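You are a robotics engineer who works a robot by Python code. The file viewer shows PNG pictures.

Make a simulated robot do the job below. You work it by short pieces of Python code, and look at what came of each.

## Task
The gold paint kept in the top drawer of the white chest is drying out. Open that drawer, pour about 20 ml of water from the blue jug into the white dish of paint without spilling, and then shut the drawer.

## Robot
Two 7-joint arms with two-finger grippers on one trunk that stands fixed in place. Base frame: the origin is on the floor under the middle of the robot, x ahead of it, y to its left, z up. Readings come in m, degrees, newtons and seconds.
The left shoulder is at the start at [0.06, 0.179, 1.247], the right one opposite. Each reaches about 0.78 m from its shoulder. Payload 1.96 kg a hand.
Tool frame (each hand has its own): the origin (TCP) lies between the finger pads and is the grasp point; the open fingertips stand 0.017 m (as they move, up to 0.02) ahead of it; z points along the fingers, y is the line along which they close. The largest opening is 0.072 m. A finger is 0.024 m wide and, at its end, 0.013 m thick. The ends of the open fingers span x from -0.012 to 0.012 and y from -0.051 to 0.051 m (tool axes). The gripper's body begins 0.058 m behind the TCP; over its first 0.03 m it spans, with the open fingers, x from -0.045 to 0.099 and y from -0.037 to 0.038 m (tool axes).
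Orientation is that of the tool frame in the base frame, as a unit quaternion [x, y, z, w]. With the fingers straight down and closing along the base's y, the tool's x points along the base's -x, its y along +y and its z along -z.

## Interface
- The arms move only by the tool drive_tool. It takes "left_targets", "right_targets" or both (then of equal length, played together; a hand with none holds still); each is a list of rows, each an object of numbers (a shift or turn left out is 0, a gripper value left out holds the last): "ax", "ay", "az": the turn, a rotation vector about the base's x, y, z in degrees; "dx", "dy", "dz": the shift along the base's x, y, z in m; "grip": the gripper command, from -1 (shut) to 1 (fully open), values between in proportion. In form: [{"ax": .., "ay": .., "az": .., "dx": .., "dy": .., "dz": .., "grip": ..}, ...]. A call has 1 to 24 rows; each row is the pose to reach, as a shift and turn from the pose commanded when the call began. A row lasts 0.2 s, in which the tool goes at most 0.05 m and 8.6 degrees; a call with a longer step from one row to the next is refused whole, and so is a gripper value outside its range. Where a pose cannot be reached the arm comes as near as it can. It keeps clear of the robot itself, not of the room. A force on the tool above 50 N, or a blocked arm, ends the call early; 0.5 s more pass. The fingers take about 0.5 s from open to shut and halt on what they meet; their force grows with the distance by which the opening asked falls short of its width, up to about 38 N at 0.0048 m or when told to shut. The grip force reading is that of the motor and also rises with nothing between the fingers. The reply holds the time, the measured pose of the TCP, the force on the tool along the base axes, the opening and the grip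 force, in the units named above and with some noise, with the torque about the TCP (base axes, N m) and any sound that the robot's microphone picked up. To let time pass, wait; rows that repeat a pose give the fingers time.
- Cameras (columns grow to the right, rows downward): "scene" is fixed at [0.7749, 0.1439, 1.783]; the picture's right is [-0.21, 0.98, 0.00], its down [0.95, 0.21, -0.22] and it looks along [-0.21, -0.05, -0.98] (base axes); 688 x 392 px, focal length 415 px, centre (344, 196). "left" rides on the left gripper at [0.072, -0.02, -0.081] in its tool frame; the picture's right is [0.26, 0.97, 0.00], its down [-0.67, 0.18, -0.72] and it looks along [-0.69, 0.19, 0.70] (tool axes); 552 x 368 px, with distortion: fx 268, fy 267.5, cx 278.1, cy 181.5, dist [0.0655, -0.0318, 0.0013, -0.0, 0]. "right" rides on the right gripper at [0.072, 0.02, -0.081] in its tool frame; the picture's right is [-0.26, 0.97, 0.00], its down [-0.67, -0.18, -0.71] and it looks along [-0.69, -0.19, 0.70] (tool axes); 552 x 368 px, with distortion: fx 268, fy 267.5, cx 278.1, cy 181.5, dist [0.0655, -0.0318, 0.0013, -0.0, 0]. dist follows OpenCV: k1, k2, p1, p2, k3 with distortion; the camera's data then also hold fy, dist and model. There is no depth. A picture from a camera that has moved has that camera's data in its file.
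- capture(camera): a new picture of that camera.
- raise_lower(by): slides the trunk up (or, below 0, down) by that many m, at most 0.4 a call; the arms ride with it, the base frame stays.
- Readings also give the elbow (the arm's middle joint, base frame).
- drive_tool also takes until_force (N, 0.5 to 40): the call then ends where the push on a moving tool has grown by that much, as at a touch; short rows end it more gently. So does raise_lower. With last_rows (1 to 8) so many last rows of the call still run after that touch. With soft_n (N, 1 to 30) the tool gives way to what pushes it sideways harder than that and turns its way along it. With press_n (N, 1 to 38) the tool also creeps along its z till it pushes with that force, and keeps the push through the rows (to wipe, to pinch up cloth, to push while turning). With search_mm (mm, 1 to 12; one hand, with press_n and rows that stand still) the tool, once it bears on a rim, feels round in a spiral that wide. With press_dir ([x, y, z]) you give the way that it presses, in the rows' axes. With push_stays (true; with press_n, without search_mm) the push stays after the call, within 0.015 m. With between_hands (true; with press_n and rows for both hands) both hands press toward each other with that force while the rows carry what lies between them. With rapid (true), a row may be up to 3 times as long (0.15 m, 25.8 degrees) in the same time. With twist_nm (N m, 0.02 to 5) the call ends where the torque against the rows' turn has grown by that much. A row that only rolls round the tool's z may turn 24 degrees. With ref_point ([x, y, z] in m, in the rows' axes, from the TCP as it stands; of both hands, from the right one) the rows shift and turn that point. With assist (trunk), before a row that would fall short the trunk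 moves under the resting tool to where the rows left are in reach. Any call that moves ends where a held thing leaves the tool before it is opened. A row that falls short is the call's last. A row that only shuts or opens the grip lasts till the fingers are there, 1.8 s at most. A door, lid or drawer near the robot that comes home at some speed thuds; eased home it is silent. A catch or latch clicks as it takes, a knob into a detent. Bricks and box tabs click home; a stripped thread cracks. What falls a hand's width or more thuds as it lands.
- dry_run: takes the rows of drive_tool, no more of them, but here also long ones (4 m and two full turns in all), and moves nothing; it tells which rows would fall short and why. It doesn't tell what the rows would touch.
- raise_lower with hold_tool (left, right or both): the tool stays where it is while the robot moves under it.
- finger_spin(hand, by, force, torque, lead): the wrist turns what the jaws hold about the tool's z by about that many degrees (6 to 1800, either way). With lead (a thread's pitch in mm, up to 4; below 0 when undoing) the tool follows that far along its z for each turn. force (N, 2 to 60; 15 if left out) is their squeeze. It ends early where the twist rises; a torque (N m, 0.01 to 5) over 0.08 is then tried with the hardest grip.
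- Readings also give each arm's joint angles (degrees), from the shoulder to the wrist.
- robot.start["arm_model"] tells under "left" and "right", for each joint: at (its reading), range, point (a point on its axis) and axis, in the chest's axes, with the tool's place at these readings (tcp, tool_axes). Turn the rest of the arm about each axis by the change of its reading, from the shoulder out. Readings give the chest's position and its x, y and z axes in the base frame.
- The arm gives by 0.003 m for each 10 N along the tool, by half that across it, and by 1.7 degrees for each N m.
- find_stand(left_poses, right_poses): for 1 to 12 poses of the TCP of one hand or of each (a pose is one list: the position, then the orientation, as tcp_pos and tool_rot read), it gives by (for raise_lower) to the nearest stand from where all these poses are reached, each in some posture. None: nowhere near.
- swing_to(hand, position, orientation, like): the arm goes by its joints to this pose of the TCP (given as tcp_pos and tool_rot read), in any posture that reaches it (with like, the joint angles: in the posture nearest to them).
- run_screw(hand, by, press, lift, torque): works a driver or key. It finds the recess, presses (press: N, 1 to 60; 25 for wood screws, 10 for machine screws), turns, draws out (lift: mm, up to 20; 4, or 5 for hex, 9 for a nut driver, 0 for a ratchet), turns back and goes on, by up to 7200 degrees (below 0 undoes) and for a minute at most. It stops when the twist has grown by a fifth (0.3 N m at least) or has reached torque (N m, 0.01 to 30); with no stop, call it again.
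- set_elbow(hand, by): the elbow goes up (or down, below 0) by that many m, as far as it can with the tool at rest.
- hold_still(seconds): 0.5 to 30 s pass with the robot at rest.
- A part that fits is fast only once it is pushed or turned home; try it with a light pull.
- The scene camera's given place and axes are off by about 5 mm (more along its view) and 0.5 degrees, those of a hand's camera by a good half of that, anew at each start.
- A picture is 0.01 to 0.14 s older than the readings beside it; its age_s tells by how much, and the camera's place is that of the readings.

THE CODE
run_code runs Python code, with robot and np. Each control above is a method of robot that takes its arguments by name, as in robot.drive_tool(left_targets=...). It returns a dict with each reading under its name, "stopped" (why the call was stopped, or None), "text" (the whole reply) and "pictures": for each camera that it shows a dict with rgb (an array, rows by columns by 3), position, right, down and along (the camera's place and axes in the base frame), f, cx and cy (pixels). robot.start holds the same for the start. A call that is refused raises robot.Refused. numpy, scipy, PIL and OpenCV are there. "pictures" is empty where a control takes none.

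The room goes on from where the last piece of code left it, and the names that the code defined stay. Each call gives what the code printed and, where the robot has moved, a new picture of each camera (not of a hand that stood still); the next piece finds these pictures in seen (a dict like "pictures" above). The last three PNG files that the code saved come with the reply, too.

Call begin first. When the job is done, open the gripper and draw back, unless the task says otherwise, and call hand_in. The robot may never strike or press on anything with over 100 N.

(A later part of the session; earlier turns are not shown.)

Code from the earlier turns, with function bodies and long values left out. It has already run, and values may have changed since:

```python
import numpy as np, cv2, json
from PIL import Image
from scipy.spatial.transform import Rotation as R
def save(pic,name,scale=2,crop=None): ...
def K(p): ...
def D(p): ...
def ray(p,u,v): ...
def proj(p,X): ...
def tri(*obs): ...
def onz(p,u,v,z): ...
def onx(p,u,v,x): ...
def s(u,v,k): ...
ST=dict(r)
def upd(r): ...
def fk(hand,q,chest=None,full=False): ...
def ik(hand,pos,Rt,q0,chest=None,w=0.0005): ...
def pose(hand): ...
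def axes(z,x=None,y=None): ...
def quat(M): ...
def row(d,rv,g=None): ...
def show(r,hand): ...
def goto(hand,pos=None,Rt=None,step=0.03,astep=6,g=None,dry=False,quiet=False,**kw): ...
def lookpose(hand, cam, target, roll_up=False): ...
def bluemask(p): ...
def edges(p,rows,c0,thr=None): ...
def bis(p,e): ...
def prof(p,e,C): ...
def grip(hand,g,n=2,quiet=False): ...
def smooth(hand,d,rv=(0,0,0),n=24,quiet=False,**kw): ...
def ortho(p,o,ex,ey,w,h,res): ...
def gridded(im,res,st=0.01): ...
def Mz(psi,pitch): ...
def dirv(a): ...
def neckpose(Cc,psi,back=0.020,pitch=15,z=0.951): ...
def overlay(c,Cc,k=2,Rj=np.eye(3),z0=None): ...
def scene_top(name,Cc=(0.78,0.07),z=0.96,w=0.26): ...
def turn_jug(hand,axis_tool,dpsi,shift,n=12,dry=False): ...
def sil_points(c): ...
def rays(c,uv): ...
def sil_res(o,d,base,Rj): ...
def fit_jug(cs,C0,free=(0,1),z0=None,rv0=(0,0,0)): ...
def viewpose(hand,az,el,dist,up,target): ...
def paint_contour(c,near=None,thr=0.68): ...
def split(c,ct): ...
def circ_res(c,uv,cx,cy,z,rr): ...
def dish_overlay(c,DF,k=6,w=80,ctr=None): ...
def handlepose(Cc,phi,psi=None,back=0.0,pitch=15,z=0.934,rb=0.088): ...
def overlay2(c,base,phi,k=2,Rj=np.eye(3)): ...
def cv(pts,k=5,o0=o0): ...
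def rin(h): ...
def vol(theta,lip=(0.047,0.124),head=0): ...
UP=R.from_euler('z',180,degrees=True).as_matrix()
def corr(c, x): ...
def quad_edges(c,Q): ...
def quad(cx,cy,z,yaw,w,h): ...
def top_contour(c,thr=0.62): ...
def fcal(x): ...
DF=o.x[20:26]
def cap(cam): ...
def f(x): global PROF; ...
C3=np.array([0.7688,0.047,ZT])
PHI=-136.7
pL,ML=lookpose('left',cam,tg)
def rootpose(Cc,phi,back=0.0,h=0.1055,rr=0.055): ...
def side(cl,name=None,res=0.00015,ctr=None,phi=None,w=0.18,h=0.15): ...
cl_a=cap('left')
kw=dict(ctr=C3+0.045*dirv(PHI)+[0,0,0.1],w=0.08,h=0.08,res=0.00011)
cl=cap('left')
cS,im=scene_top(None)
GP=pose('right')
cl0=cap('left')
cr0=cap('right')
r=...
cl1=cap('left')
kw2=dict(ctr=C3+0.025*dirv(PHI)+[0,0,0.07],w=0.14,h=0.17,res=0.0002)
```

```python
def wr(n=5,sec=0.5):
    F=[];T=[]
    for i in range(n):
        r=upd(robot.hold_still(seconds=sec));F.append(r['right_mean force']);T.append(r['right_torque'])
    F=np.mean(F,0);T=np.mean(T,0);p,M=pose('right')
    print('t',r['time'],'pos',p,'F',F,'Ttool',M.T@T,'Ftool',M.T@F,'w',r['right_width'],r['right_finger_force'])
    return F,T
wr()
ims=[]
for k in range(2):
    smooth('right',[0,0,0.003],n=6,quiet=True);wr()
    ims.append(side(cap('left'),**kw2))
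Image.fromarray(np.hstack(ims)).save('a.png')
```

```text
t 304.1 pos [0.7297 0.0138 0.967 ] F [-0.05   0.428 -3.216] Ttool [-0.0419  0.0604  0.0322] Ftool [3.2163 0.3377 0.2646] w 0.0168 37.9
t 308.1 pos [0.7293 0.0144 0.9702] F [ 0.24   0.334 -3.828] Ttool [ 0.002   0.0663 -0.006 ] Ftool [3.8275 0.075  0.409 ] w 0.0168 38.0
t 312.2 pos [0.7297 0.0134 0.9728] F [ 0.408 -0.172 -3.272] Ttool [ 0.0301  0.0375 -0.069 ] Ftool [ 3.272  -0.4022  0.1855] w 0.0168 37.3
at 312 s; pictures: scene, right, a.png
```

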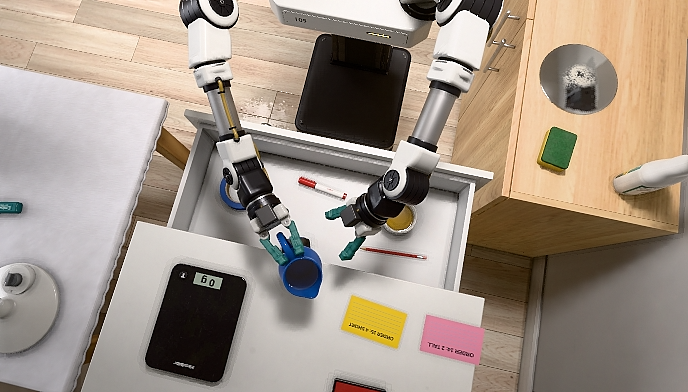

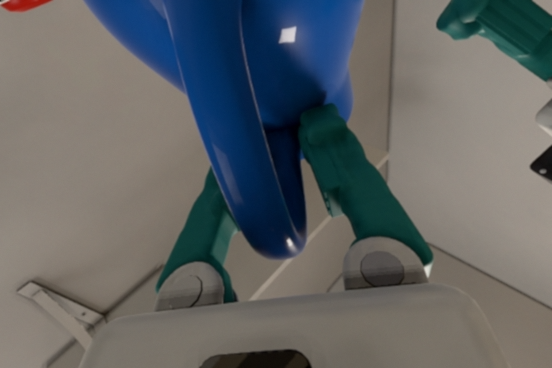

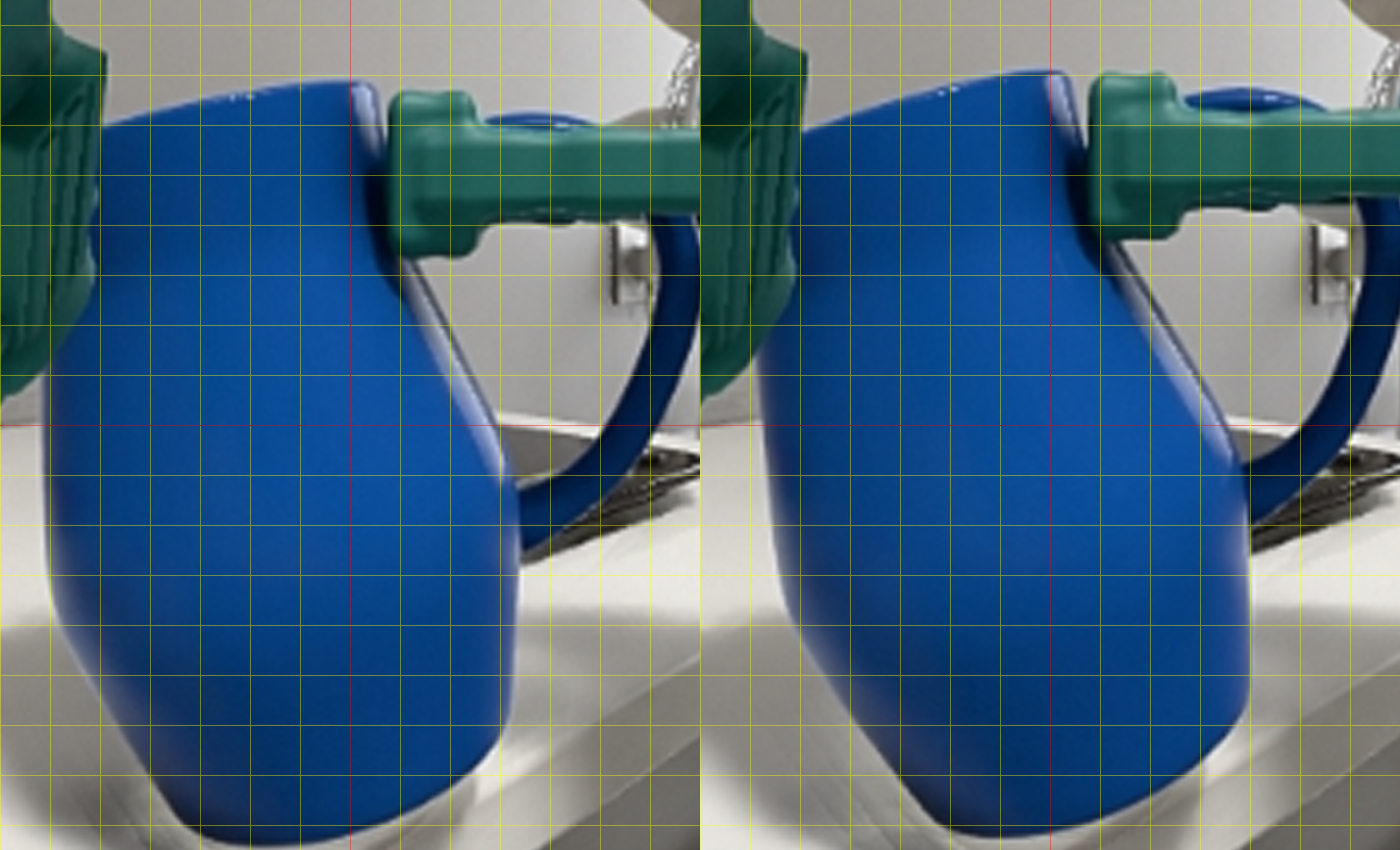

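```python
cl2=cap('left');cr2=cap('right')
kw3=dict(ctr=C3+0.025*dirv(PHI)+[0,0,0.07],w=0.16,h=0.17,res=0.0002)
def oimg(c): return ortho(c,kw3['ctr'],dirv(PHI),[0,0,-1],kw3['w'],kw3['h'],kw3['res'])
def masks(im):
    im=im.astype(np.float32);b=np.clip((im[...,2]-im[...,1]-5)/20,0,1)*(im[...,2]>im[...,0]);g=np.clip((im[...,1]-im[...,0]-8)/15,0,1)*(im[...,1]>im[...,2]-3)
    return b.astype(np.float32),g.astype(np.float32)
I0=oimg(cl0);b0,g0=masks(I0)
from scipy.optimize import minimize
for c in(cl1,cl2):
    I1=oimg(c);b1,g1=masks(I1)
    sh=cv2.matchTemplate(I1[40:400,350:700],I0[160:345,400:600],cv2.TM_SQDIFF);loc=np.unravel_index(sh.argmin(),sh.shape);df=np.array([loc[1]+350-400,loc[0]+40-160]);print('finger shift px',df)
    G0=cv2.dilate(g0,np.ones((15,15)));G1=cv2.dilate(g1,np.ones((15,15)))
    B0=cv2.GaussianBlur(b0,(0,0),3);B1=cv2.GaussianBlur(b1,(0,0),3)
    def T(x):
        A=cv2.getRotationMatrix2D((460,255),x[0],1);A[:,2]+=x[1:];return A
    def cost(x):
        A=T(x);w=cv2.warpAffine(B0,A,B0.shape[::-1]);ok=cv2.warpAffine(1-G0,A,B0.shape[::-1])*(1-G1)
        return (ok*(w-B1)**2).sum()/ok.sum()
    o=minimize(cost,[10,df[0],df[1]],method='Nelder-Mead',options=dict(initial_simplex=np.array([10,df[0],df[1]])+np.r_[np.zeros((1,3)),np.diag([4,8,8])]))
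    A=T(o.x);A2=A.copy();A2[:,2]-=df
    print('angle',o.x[0],'pivot in first picture',np.linalg.solve(np.eye(2)-A2[:,:2],A2[:,2]))
Image.fromarray(np.hstack([I0,I1])).save('a.png')
Image.fromarray(np.hstack([cv2.resize(np.ascontiguousarray(c['rgb'][60:270,200:380]),None,fx=4,fy=4,interpolation=cv2.INTER_CUBIC) for c in(cr0,cr2)])).save('b.png')
```

```text
finger shift px [ -3 -61]
angle 9.70587823456436 pivot in first picture [498.2217 260.8263]
finger shift px [ -7 -94]
angle 17.401316245188905 pivot in first picture [492.5849 257.5446]
at 312 s; pictures: a.png, b.png
```

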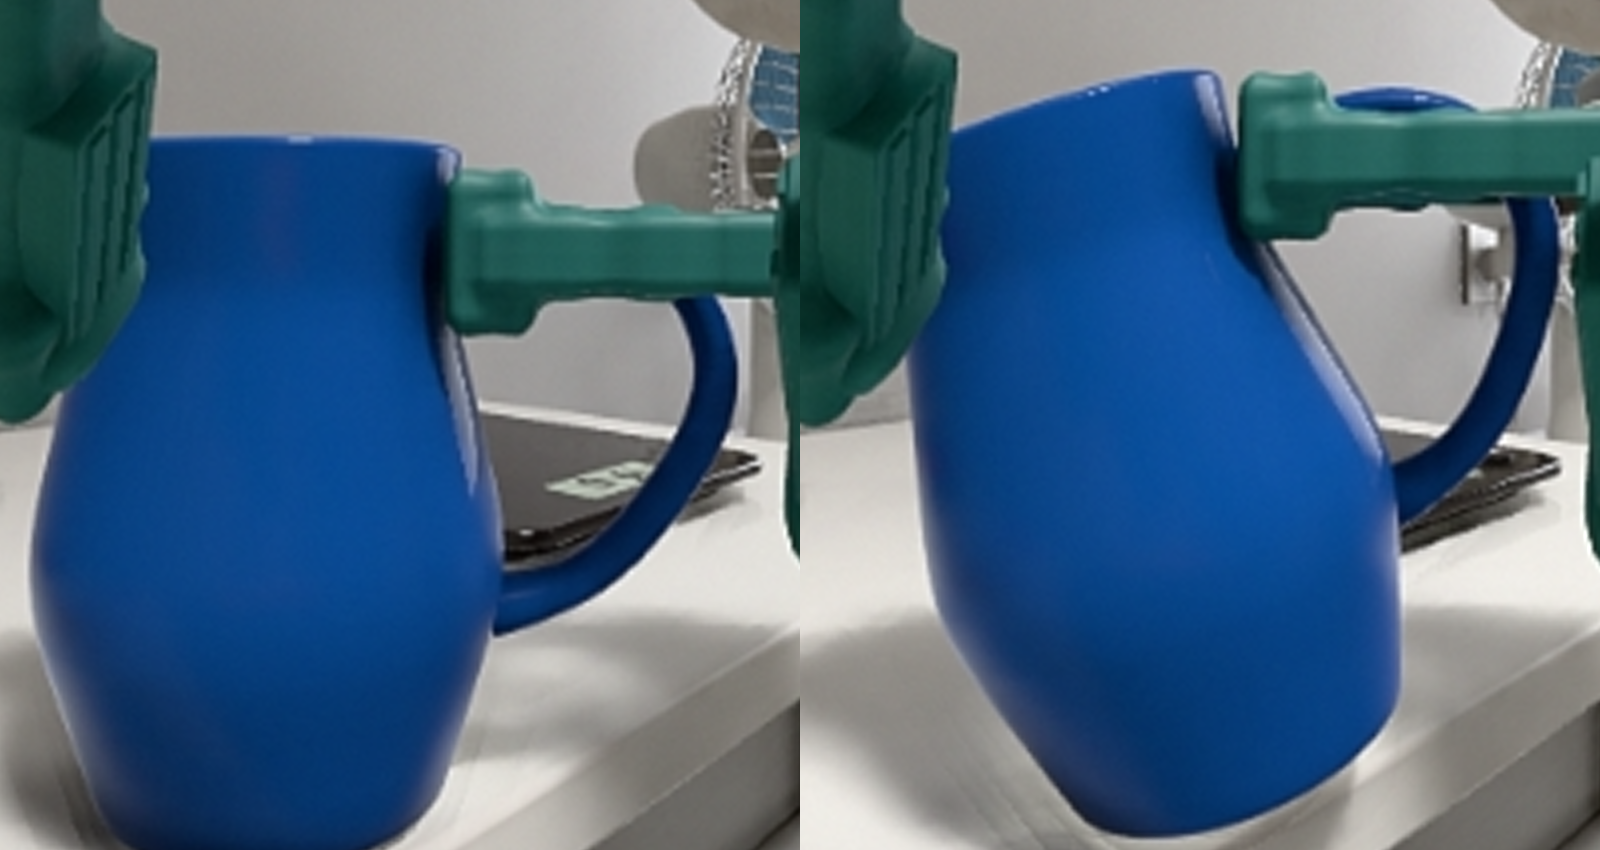

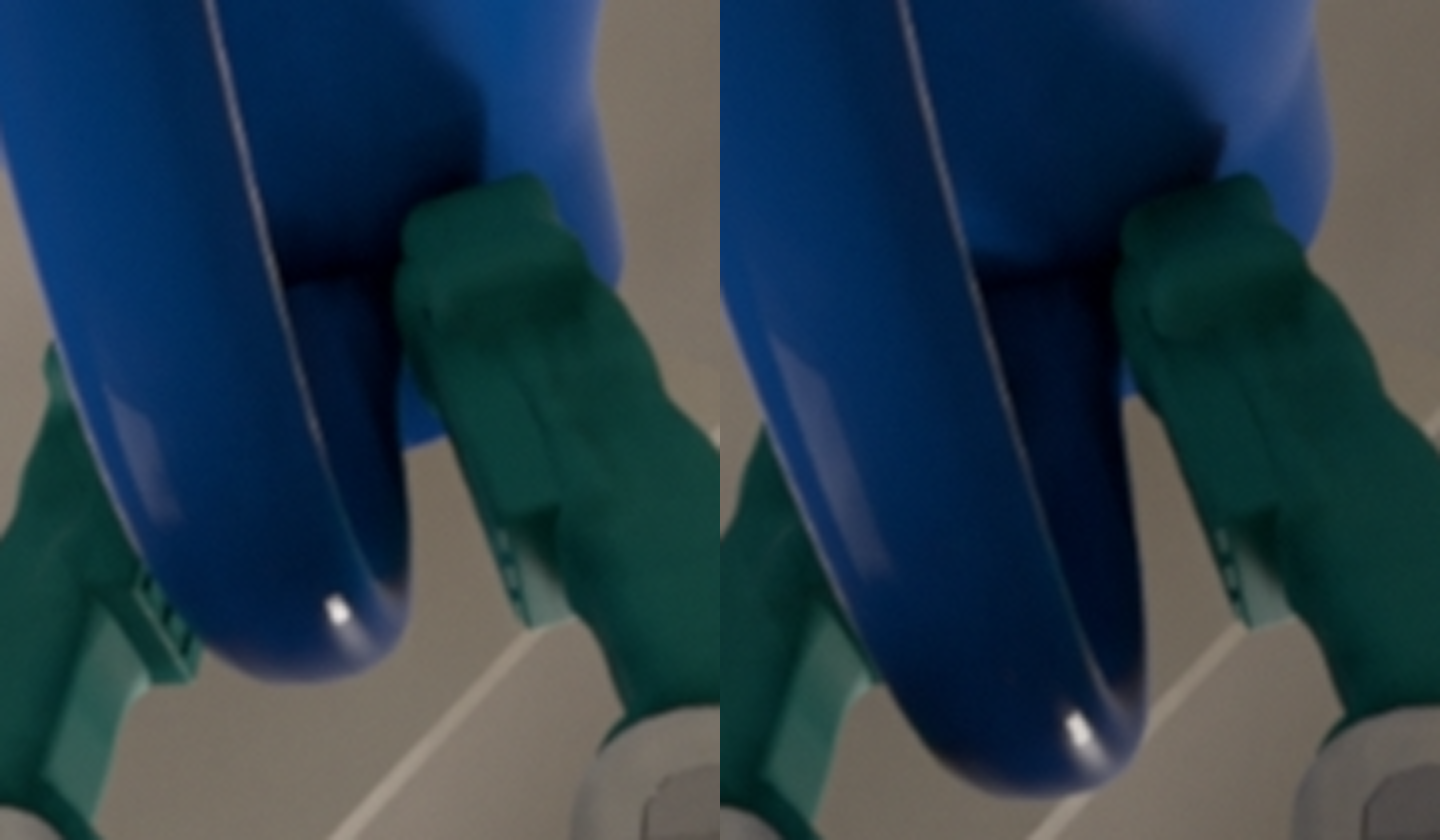

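```python
def reg(c,x0=17):
    I1=oimg(c);b1,g1=masks(I1)
    sh=cv2.matchTemplate(I1[0:400,350:700],I0[160:345,400:600],cv2.TM_SQDIFF);loc=np.unravel_index(sh.argmin(),sh.shape);df=np.array([loc[1]+350-400,loc[0]-160])
    G0=cv2.dilate(g0,np.ones((15,15)));G1=cv2.dilate(g1,np.ones((15,15)))
    B0=cv2.GaussianBlur(b0,(0,0),3);B1=cv2.GaussianBlur(b1,(0,0),3)
    def T(x):
        A=cv2.getRotationMatrix2D((495,259),x[0],1);A[:,2]+=x[1:];return A
    def cost(x):
        A=T(x);w=cv2.warpAffine(B0,A,B0.shape[::-1]);ok=cv2.warpAffine(1-G0,A,B0.shape[::-1])*(1-G1)
        return (ok*(w-B1)**2).sum()/ok.sum()
    o=minimize(cost,[x0,df[0],df[1]],method='Nelder-Mead',options=dict(initial_simplex=np.array([x0,df[0],df[1]])+np.r_[np.zeros((1,3)),np.diag([4,8,8])]))
    print('tilt',o.x[0],'slip mm',(o.x[1:]-df)*0.2);return I1,o.x[0]
ims=[]
for k in range(2):
    smooth('right',0.003*dirv(43.3)+[0,0,0.002],n=6,quiet=True);wr()
    I1,a=reg(cap('left'),20);ims.append(I1)
Image.fromarray(np.hstack(ims)).save('a.png')
```

```text
t 316.3 pos [0.7323 0.0146 0.9755] F [-0.052  0.092 -3.674] Ttool [0.002  0.0656 0.0179] Ftool [3.674  0.1007 0.0301] w 0.0168 37.9
tilt 21.69005119357427 slip mm [-0.3744 -0.3779]
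t 320.1 pos [0.7334 0.0174 0.9766] F [-0.168  0.094 -2.826] Ttool [0.0001 0.0397 0.0047] Ftool [ 2.8264  0.1787 -0.0546] w 0.0168 37.5
tilt 26.346466381800163 slip mm [ 0.0272 -1.3053]
at 320 s; pictures: scene, right, a.png
```

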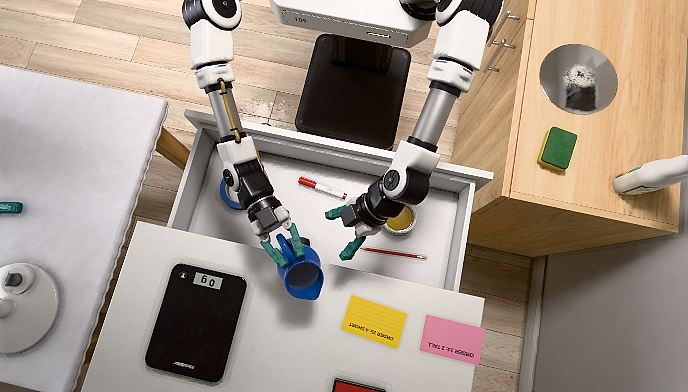

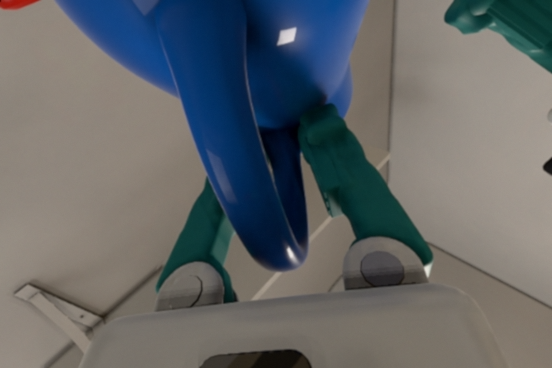

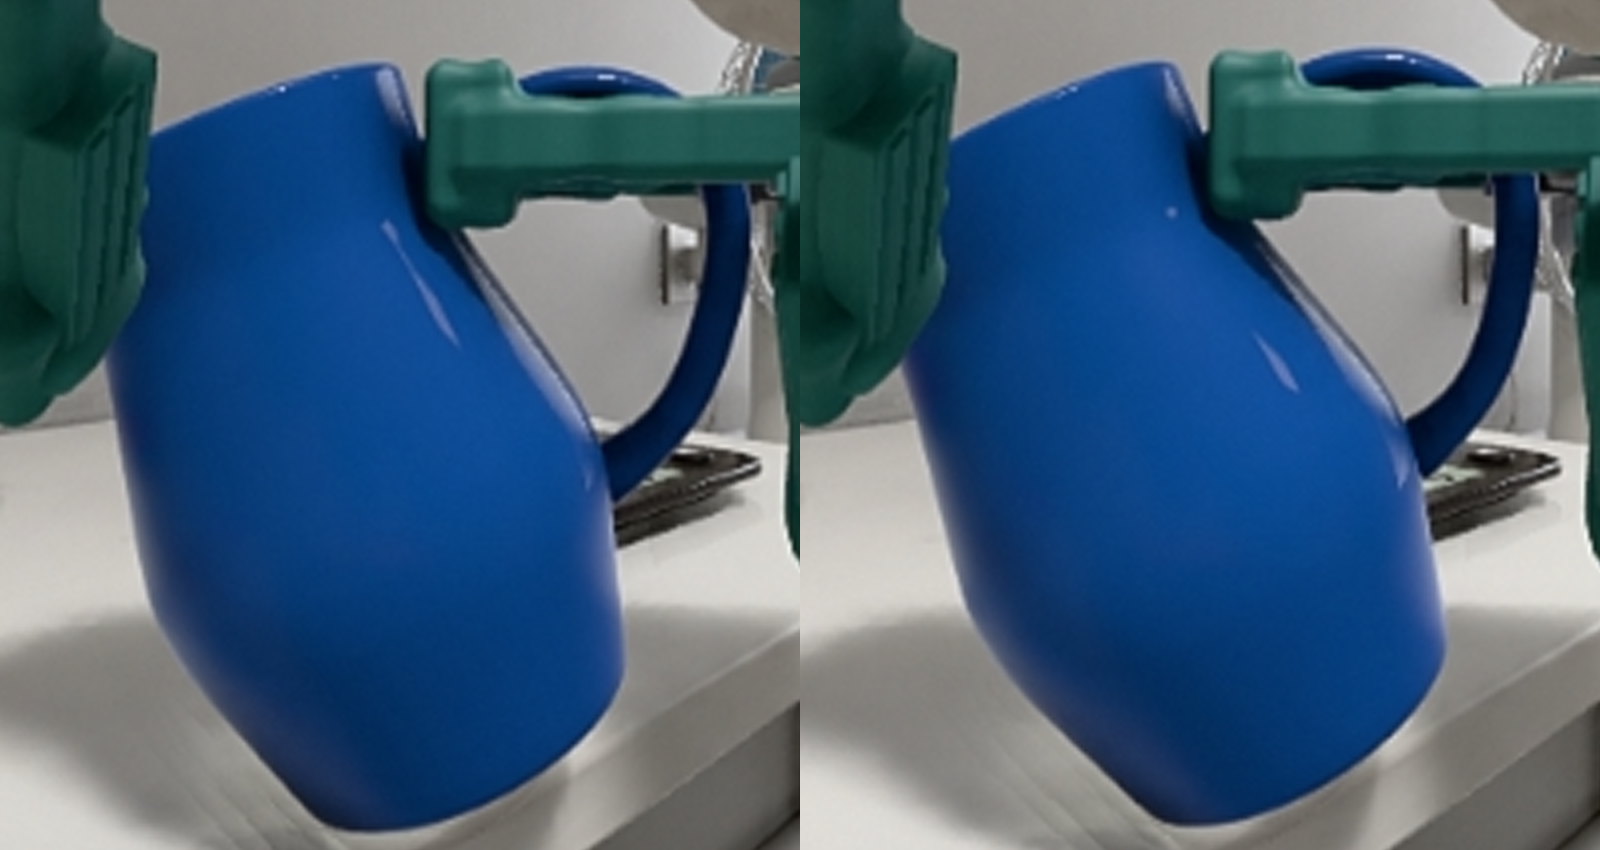

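```python
def hv(t):
    t=np.radians(t);return np.array([-(0.079*np.cos(t)-0.105*np.sin(t)),0.079*np.sin(t)+0.105*np.cos(t)])
p0,_=pose('right');print('height above start',p0[2]-GP[0][2],hv(26.3)-hv(0))
rows=[]
for t in np.linspace(26.3,11,17)[1:]:
    d=hv(t)-hv(26.3);rows.append(row(d[0]*dirv(43.3)+[0,0,d[1]*0.9],[0,0,0]))
r=upd(robot.drive_tool(right_targets=rows,until_force=8));show(r,'right');wr()
I1,a=reg(cap('left'),12);Image.fromarray(I1).save('a.png')
```

```text
height above start 0.02070000000000005 [0.0547 0.0241]
right t 323.7 stop None pos [0.7099, -0.004, 0.9688] rot [-0.26, 0.656, 0.262, 0.658] F [-1.4, 0.2, 2.3] None T [0.05, -0.03, 0.0] w 0.0165 37.7 q [22.2, 67.3, 47.0, 71.3, 102.9, 31.4, -156.3] el [0.3078, -0.2545, 1.095] chest 1.0169
  >> ["right joints allow a turn about the tool's z of: [330.0, -20.0]"]
t 326.2 pos [ 0.7099 -0.004   0.9688] F [-1.188 -1.016  2.318] Ttool [-0.0001 -0.0708 -0.0036] Ftool [-2.3236  0.0799 -1.5528] w 0.0165 38.1
tilt 12.995649019828932 slip mm [ 5.2144 -1.1722]
at 326 s; pictures: scene, right, a.png
```

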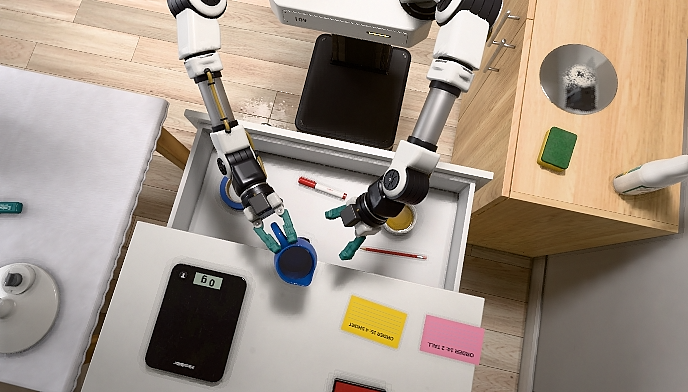

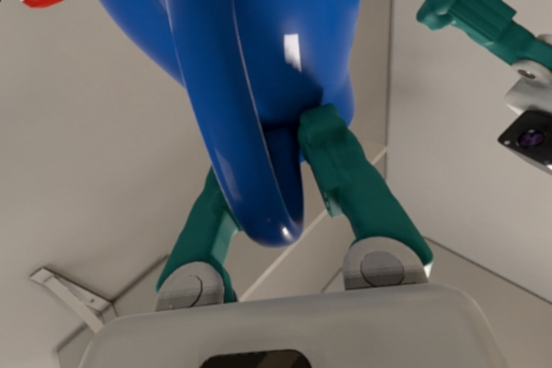

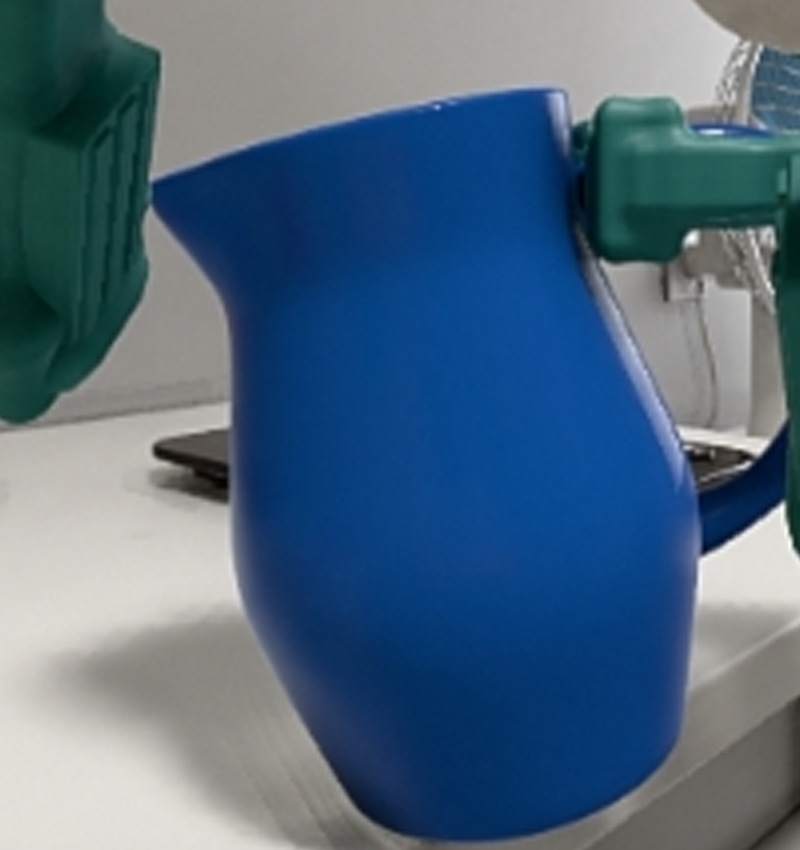

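```python
smooth('right',-0.005*dirv(43.3)+[0,0,-0.006],n=8,quiet=True,until_force=8);wr(3)
p,_=pose('right');d=GP[0]+0.0*dirv(43.3)-p;d[2]=0
smooth('right',d,n=16,quiet=True,until_force=8);wr(3)
I1,a=reg(cap('left'),6)
p,_=pose('right');d=GP[0]+0.003*dirv(43.3)-p
smooth('right',d,n=10,quiet=True,until_force=8);wr(3)
I2,a=reg(cap('left'),0);Image.fromarray(np.hstack([I1,I2])).save('a.png')
```

```text
t 329.7 pos [ 0.7043 -0.0087  0.9661] F [-3.37   -2.8733  7.3933] Ttool [-0.03   -0.1549  0.0276] Ftool [-7.4288  0.252  -4.3617] w 0.0165 37.4
t 334.7 pos [0.7326 0.0124 0.9618] F [-1.6933 -1.6767  2.7267] Ttool [-0.0101 -0.0941  0.0075] Ftool [-2.7355 -0.0533 -2.3722] w 0.0165 37.9
tilt 5.937828723857402 slip mm [-1.7917 -0.6425]
t 338.6 pos [0.7311 0.0137 0.9559] F [-1.4267 -1.7867  2.3833] Ttool [ 0.     -0.0725  0.1012] Ftool [-2.3925 -0.3105 -2.2555] w 0.0165 38.1
tilt 0.6531277166675946 slip mm [-1.4052 -0.3698]
at 339 s; pictures: scene, right, a.png
```

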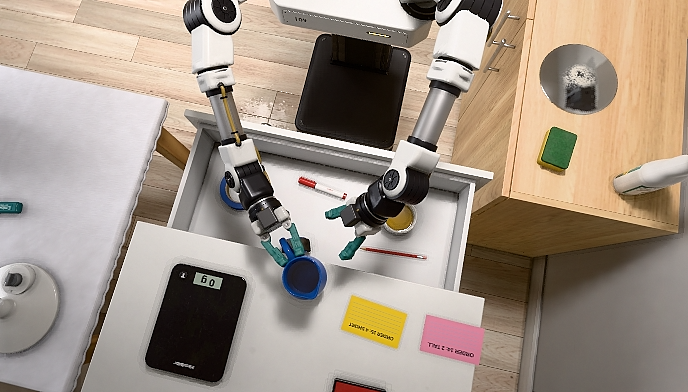

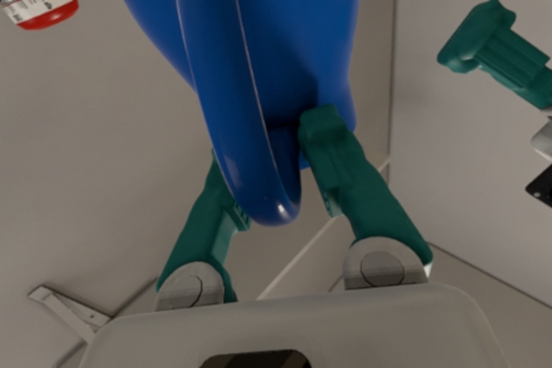

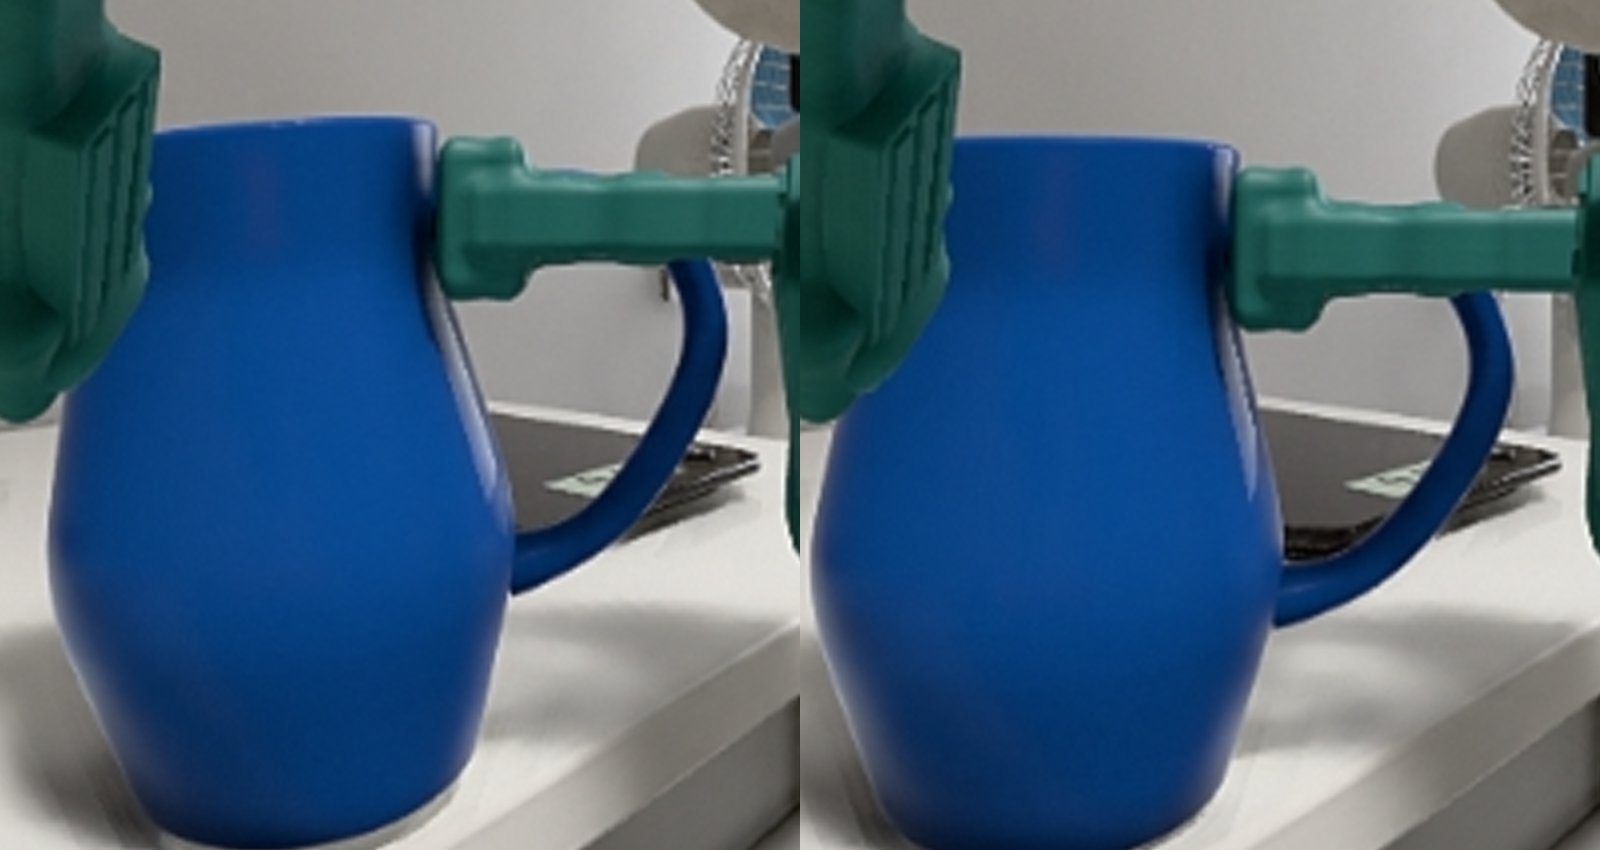

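```python
grip('right',-0.3,3);grip('right',0.0,2)
smooth('right',-0.04*dirv(43.3),n=10)
cl=cap('left');C4,_=fit_jug([cl],C3)
cS,im=scene_top(None);Image.fromarray(ortho(cS,[0.745,0.025,0.965],[0,1,0],[1,0,0],0.18,0.18,0.0002)).save('a.png')
LIP=np.array([0.047,0,0.124])
def Rjug(yaw,th): return R.from_euler('ZY',[yaw,th],degrees=True).as_matrix()
GR=Mz(-90,0)@UP; GT=np.array([-0.084,0.005,0.084])   # tool in the jug frame (x toward the spout)
def tool_from_lip(lip,yaw,th):
    Rj=Rjug(yaw,th);return np.array(lip)+Rj@(GT-LIP),Rj@GR
def tool_from_base(b,yaw,th=0):
    Rj=Rjug(yaw,th);return np.array(b)+Rj@GT,Rj@GR
DCc=np.array([DF[0],DF[1],0])
path=[tool_from_base(C4,72),tool_from_base(C4+[0,0,0.02],72),tool_from_base([0.70,0.05,0.875],85,10),tool_from_base([0.65,0.08,0.87],105,20),
      tool_from_lip([0.585,0.19,0.93],125,30),tool_from_lip(DCc-0.01*dirv(135)+[0,0,0.85],135,40),tool_from_lip(DCc-0.01*dirv(135)+[0,0,0.785],135,48),tool_from_lip(DCc-0.01*dirv(135)+[0,0,0.785],135,55)]
for chz in(1.0,1.06):
  ch=[0.0018,0.0019,chz]
  for q0 in([20,70,70,60,0,-70,100],[-20,60,0,60,-80,-60,-100],[-40,70,-50,60,-100,-60,-100]):
    q=q0;print('---',chz)
    for p,M in path:
        q,e1,e2=ik('right',p,M,q,chest=ch);pts=fk('right',q,ch,True)[2]
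        print(p,np.round(q),round(e1,4),round(e2,1),pts[3],pts[5])
```

```text
right t 339.6 stop None pos [0.7321, 0.0145, 0.9559] rot [-0.262, 0.657, 0.262, 0.656] F [-0.2, -0.7, -1.0] [-0.47, -0.57, 0.62] T [-0.01, 0.01, -0.03] w 0.0253 0.1 q [15.5, 72.4, 45.0, 60.2, 98.3, 30.1, -150.3] el [0.3239, -0.2277, 1.0735] chest 1.0155
  >> ["right joints allow a turn about the tool's z of: [320.0, -20.0]"]
right t 340.6 stop None pos [0.7317, 0.0142, 0.9558] rot [-0.262, 0.658, 0.263, 0.655] F [-0.3, -0.4, 0.1] [0.25, 0.01, -0.23] T [0.0, 0.0, 0.01] w 0.0357 0.1 q [15.6, 72.3, 45.0, 60.4, 98.3, 30.1, -150.4] el [0.3204, -0.2276, 1.0749] chest 1.0155
  >> ["right joints allow a turn about the tool's z of: [320.0, -20.0]"]
right t 342.8 stop None pos [0.7009, -0.012, 0.9554] rot [-0.261, 0.657, 0.262, 0.657] F [-0.7, 0.4, 0.0] None T [0.01, 0.01, 0.05] w 0.0357 0.0 q [24.2, 67.5, 47.0, 74.5, 104.1, 32.7, -159.1] el [0.3038, -0.2594, 1.0978] chest 1.0155
  >> ["right joints allow a turn about the tool's z of: [330.0, -20.0]"]
fit [0.7724 0.0486 0.8515] rv [0. 0. 0.] n 298 med 0.7541314898971002
--- 1.0
[ 0.7417 -0.0298  0.9355] [  6.  87.  71.  56.   7. -66. 105.] 0.0 0.0 [ 0.3321 -0.1756  1.0022] [0.5628 0.0282 0.9354]
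[ 0.7417 -0.0298  0.9555] [  7.  85.  73.  57.   8. -67. 103.] 0.0 0.0 [ 0.3318 -0.1784  1.012 ] [0.5628 0.0282 0.9554]
[ 0.6891 -0.0174  0.9723] [ 22.  77.  72.  85.   8. -65.  98.] 0.0 0.0 [ 0.3185 -0.2444  1.0527] [ 0.5018 -0.0012  0.9723]
[0.6582 0.0302 0.9777] [ 27.  72.  71.  95.   0. -50.  96.] 0.0 0.0 [ 0.3067 -0.2656  1.0742] [ 0.4766 -0.0185  0.9776]
[0.6574 0.0778 0.9609] [ 26.  78.  72.  88. -22. -28.  99.] 0.0 0.0 [ 0.3132 -0.2666  1.0451] [ 0.5035 -0.0301  0.9608]
[0.6599 0.1343 0.9036] [ 18.  92.  75.  73. -52. -18. 105.] 0.0 0.0 [ 0.3265 -0.229   0.981 ] [0.5271 0.0013 0.9036]
[0.6538 0.1405 0.8556] [ 16.  97.  72.  70. -60. -22. 104.] 0.0 0.0 [ 0.3259 -0.2176  0.9585] [0.5209 0.0074 0.8556]
[0.6471 0.1472 0.8694] [ 15.  92.  69.  73. -53. -24.  95.] 0.0 0.0 [ 0.3285 -0.2158  0.9785] [0.5142 0.0141 0.8694]
--- 1.0
[ 0.7417 -0.0298  0.9355] [ -56.   99.  -91.   68.   90.   -1. -171.] 0.0117 7.0 [0.2363 0.0254 0.9587] [ 0.5496 -0.0024  0.9409]
[ 0.7417 -0.0298  0.9555] [ -48.  113. -123.   57.   68.   23. -122.] 0.0 0.0 [ 0.2529 -0.0076  0.9115] [0.5628 0.0282 0.9556]
[ 0.6891 -0.0174  0.9723] [ -68.   88.  -83.   85.   25.  -14. -128.] 0.0 0.0 [0.1944 0.0589 1.0061] [ 0.5018 -0.0012  0.9724]
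[0.6582 0.0302 0.9777] [ -72.   84.  -81.   95.    6.  -38. -125.] 0.0 0.0 [0.1769 0.0669 1.0242] [ 0.4766 -0.0186  0.9778]
[0.6574 0.0778 0.9609] [ -66.   89.  -83.   88.    4.  -57. -128.] 0.0 0.0 [0.2024 0.0542 0.9993] [ 0.5035 -0.0301  0.961 ]
[0.6599 0.1343 0.9036] [ -61.   98.  -82.   73.   11.  -59. -141.] 0.0 0.0 [0.2193 0.0391 0.9592] [0.5271 0.0013 0.9037]
[0.6538 0.1405 0.8556] [ -61.  104.  -81.   70.   19.  -57. -153.] 0.0 0.0 [0.216  0.0341 0.9305] [0.5209 0.0075 0.8557]
[0.6471 0.1472 0.8694] [ -64.  104.  -84.   73.   19.  -57. -157.] 0.0 0.0 [0.2062 0.0409 0.9303] [0.5142 0.0142 0.8695]
--- 1.0
[ 0.7417 -0.0298  0.9355] [-49.  83. -62.  56. -69.  24. -41.] 0.0 0.0 [0.2602 0.0056 1.0199] [0.5628 0.0283 0.9356]
[ 0.7417 -0.0298  0.9555] [-49.  80. -62.  57. -69.  23. -43.] 0.0 0.0 [0.2582 0.006  1.0325] [0.5628 0.0283 0.9556]
[ 0.6891 -0.0174  0.9723] [ -54.   59.  -48.   85. -134.   32.   -7.] 0.0 0.0 [0.2226 0.0059 1.1182] [ 0.5018 -0.0011  0.9723]
[0.6582 0.0302 0.9777] [ -59.   56.  -49.   94. -163.   42.    6.] 0.0035 3.2 [0.2049 0.0094 1.1347] [ 0.4739 -0.0063  0.9715]
[0.6574 0.0778 0.9609] [ -62.  119. -112.   88. -163.   52.   83.] 0.0 0.0 [0.203  0.0206 0.8809] [ 0.5035 -0.0301  0.9608]
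[0.6599 0.1343 0.9036] [ -57.  123. -115.   73. -150.   51.   64.] 0.0 0.0 [0.2141 0.003  0.8674] [0.527  0.0013 0.9036]
[0.6538 0.1405 0.8556] [ -57.  128. -115.   70. -142.   47.   50.] 0.0 0.0 [ 0.2063 -0.0071  0.8468] [0.5209 0.0075 0.8556]
[0.6471 0.1472 0.8694] [ -59.  129. -117.   73. -144.   47.   47.] 0.0 0.0 [ 0.2007 -0.0047  0.8443] [0.5142 0.0142 0.8694]
--- 1.06
[ 0.7417 -0.0298  0.9355] [  3.  94.  69.  50.   2. -65. 111.] 0.0 0.0 [ 0.3299 -0.1618  1.0298] [0.5628 0.0282 0.9354]
[ 0.7417 -0.0298  0.9555] [  5.  92.  70.  53.   3. -66. 109.] 0.0 0.0 [ 0.3312 -0.1676  1.0407] [0.5628 0.0282 0.9554]
[ 0.6891 -0.0174  0.9723] [ 19.  82.  67.  83.   1. -67. 104.] 0.0 0.0 [ 0.3246 -0.237   1.0829] [ 0.5018 -0.0012  0.9723]
[0.6582 0.0302 0.9777] [ 24.  77.  64.  93.  -8. -53. 103.] 0.0 0.0 [ 0.3161 -0.2566  1.1073] [ 0.4766 -0.0186  0.9776]
[0.6574 0.0778 0.9609] [ 23.  81.  63.  85. -34. -33. 112.] 0.0 0.0 [ 0.3202 -0.2524  1.0883] [ 0.5035 -0.0301  0.9609]
[0.6599 0.1343 0.9036] [ 11.  89.  58.  67. -60. -30. 127.] 0.0 0.0 [ 0.331  -0.1988  1.0476] [0.5271 0.0013 0.9036]
[0.6538 0.1405 0.8556] [  7.  94.  54.  61. -63. -34. 122.] 0.0 0.0 [ 0.3291 -0.1806  1.0202] [0.5209 0.0074 0.8556]
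[0.6471 0.1472 0.8694] [  7.  91.  53.  65. -58. -35. 112.] 0.0 0.0 [ 0.3308 -0.1818  1.0344] [0.5142 0.0141 0.8694]
--- 1.06
[ 0.7417 -0.0298  0.9355] [ -55.  102.  -84.   65.   90.   -9. -171.] 0.0141 8.2 [0.239  0.019  1.0026] [ 0.5473 -0.0075  0.9434]
[ 0.7417 -0.0298  0.9555] [ -56.  101.  -87.   66.   90.   -6. -171.] 0.0131 7.7 [0.2377 0.0217 1.0081] [ 0.5482 -0.0056  0.9625]
[ 0.6891 -0.0174  0.9723] [ -65.   87.  -72.   83.   50.  -21. -157.] 0.0 0.0 [0.2052 0.0525 1.0639] [ 0.5018 -0.0012  0.9724]
[0.6582 0.0302 0.9777] [ -67.   81.  -68.   93.   18.  -42. -145.] 0.0 0.0 [0.1931 0.0575 1.0922] [ 0.4766 -0.0186  0.9777]
[0.6574 0.0778 0.9609] [ -62.   87.  -70.   85.    7.  -59. -143.] 0.0 0.0 [0.2155 0.0456 1.0636] [ 0.5035 -0.0301  0.961 ]
[0.6599 0.1343 0.9036] [ -57.   97.  -70.   67.   12.  -59. -155.] 0.0 0.0 [0.234  0.0269 1.0164] [0.5271 0.0013 0.9037]
[0.6538 0.1405 0.8556] [ -55.  103.  -69.   61.   19.  -58. -167.] 0.0 0.0 [0.2347 0.0176 0.9869] [0.5209 0.0074 0.8557]
[0.6471 0.1472 0.8694] [ -59.  103.  -72.   65.   20.  -57. -171.] 0.0 0.0 [0.2226 0.0281 0.988 ] [0.5142 0.0142 0.8695]
--- 1.06
[ 0.7417 -0.0298  0.9355] [-46.  89. -59.  50. -71.  29. -36.] 0.0 0.0 [ 0.2695 -0.0047  1.0456] [0.5628 0.0283 0.9356]
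[ 0.7417 -0.0298  0.9555] [-47.  87. -60.  53. -72.  27. -37.] 0.0 0.0 [ 0.2665 -0.0004  1.0584] [0.5628 0.0283 0.9556]
[ 0.6891 -0.0174  0.9723] [ -56.   71.  -51.   83. -131.   34.   -0.] 0.0 0.0 [0.2301 0.0229 1.1301] [ 0.5018 -0.0011  0.9723]
[0.6582 0.0302 0.9777] [ -62.   71.  -57.   93. -163.   45.   22.] 0.0 0.0 [0.2081 0.039  1.1322] [ 0.4766 -0.0185  0.9777]
[0.6574 0.0778 0.9609] [ -66.  109.  -91.   85. -161.   54.   60.] 0.0 0.0 [0.1968 0.041  0.9738] [ 0.5035 -0.0301  0.9608]
[0.6599 0.1343 0.9036] [ -59.  114.  -93.   67. -152.   54.   42.] 0.0 0.0 [0.216  0.0169 0.9515] [0.527  0.0013 0.9036]
[0.6538 0.1405 0.8556] [ -58.  119.  -93.   61. -144.   51.   28.] 0.0 0.0 [0.2152 0.0052 0.9317] [0.5209 0.0075 0.8556]
[0.6471 0.1472 0.8694] [ -61.  120.  -95.   65. -145.   51.   24.] 0.0 0.0 [0.205  0.0122 0.9301] [0.5142 0.0142 0.8694]
at 343 s; pictures: scene, right, a.png
```

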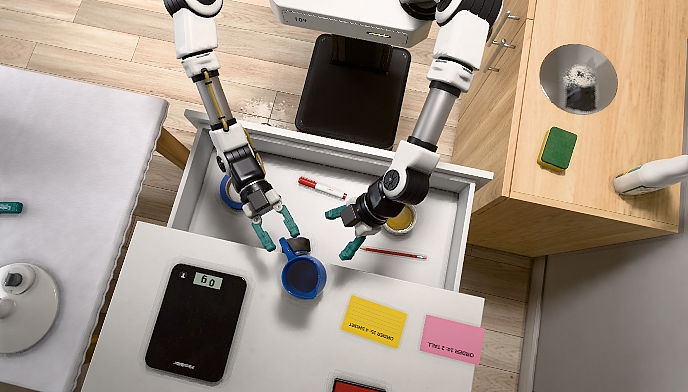

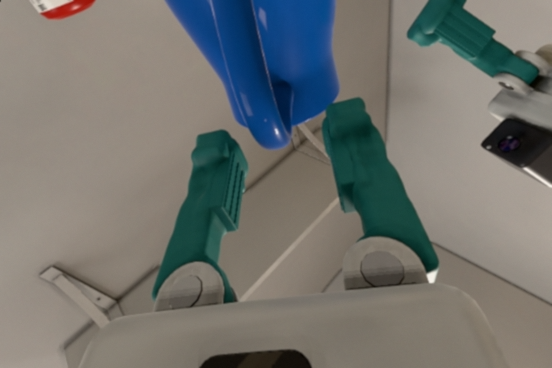

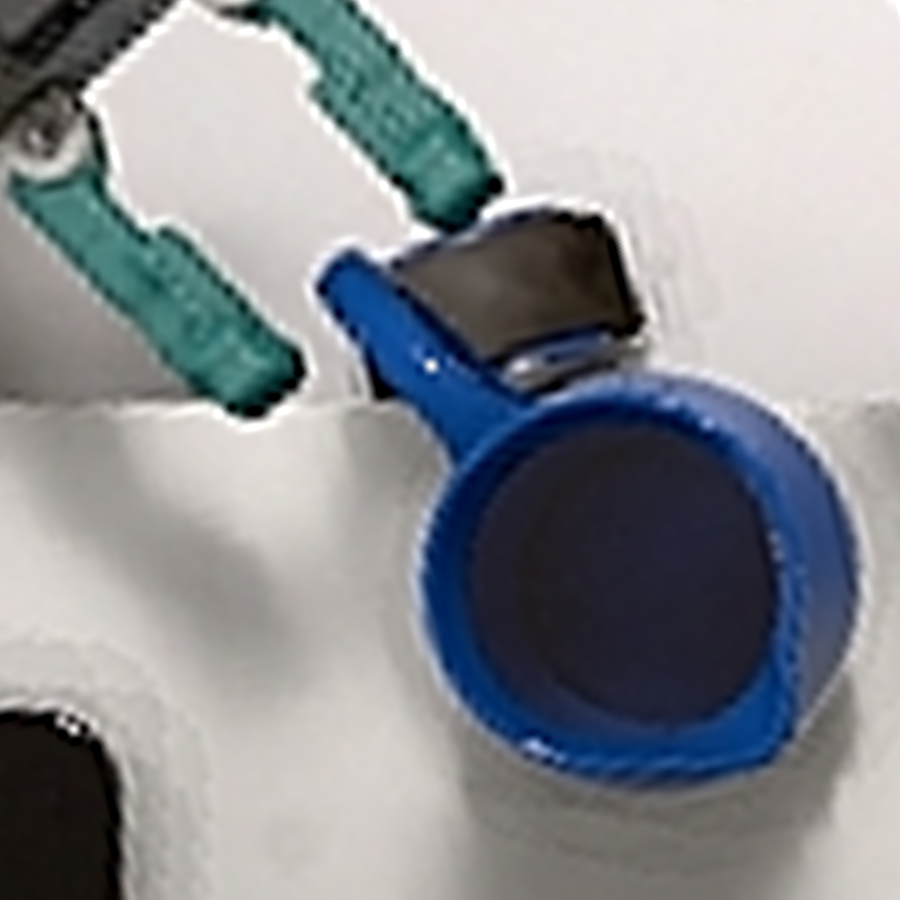

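```python
goto('left',pL+[-0.06,0.08,0.04],ML,step=0.02)
C4r=C4+0.003*dirv(133)
p,M=handlepose(C4r,-136.8,28,0.025,z=0.937,rb=0.087)
print(goto('right',p,M,dry=True))
goto('right',p,M,step=0.008,astep=2.5)
p,M=handlepose(C4r,-136.8,28,0.0,z=0.937,rb=0.087)
goto('right',p,M,step=0.005,until_force=3)
cS,im=scene_top(None);Image.fromarray(ortho(cS,[0.745,0.025,0.945],[0,1,0],[1,0,0],0.18,0.18,0.0002)).save('a.png')
p,M=pose('right');AXR=M.T@(np.r_[C4r[:2],0.937]-p);print(AXR)
print(turn_jug('right',AXR,28,[0.002,-0.002,0.0],n=16,dry=True))
```

```text
left t 344.4 stop None pos [0.6137, 0.1881, 0.988] rot [0.48, 0.792, -0.103, 0.363] F [0.7, -0.2, -0.3] None T [0.0, 0.01, -0.04] w 0.0717 0.1 q [39.2, 37.8, 37.9, 82.5, 22.3, 43.3, -88.3] el [0.2176, 0.2791, 1.2117] chest 1.0156
  >> ["left joints allow a turn about the tool's z of: [130.0, -270.0]"]
every row is in reach
right t 346.8 stop None pos [0.6843, -0.023, 0.9456] rot [-0.192, 0.769, 0.148, 0.592] F [0.4, -0.2, 0.1] None T [-0.01, -0.03, 0.01] w 0.0357 0.1 q [10.2, 47.8, 25.6, 88.3, 146.9, 26.0, -173.6] el [0.2817, -0.2036, 1.1731] chest 1.016
  >> ["right joints allow a turn about the tool's z of: [360.0, -70.0]"]
right t 348.4 stop None pos [0.705, -0.0098, 0.9363] rot [-0.193, 0.768, 0.149, 0.592] F [0.2, 0.2, 0.8] None T [-0.02, -0.04, 0.01] w 0.0357 0.1 q [0.1, 50.9, 14.4, 80.4, 143.7, 26.3, -162.7] el [0.2909, -0.1673, 1.1591] chest 1.0151
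  >> ["right joints allow a turn about the tool's z of: [360.0, -80.0]"]
[-0.0226  0.0224  0.0832]
every row is in reach
at 348 s; pictures: scene, right, left, a.png
```

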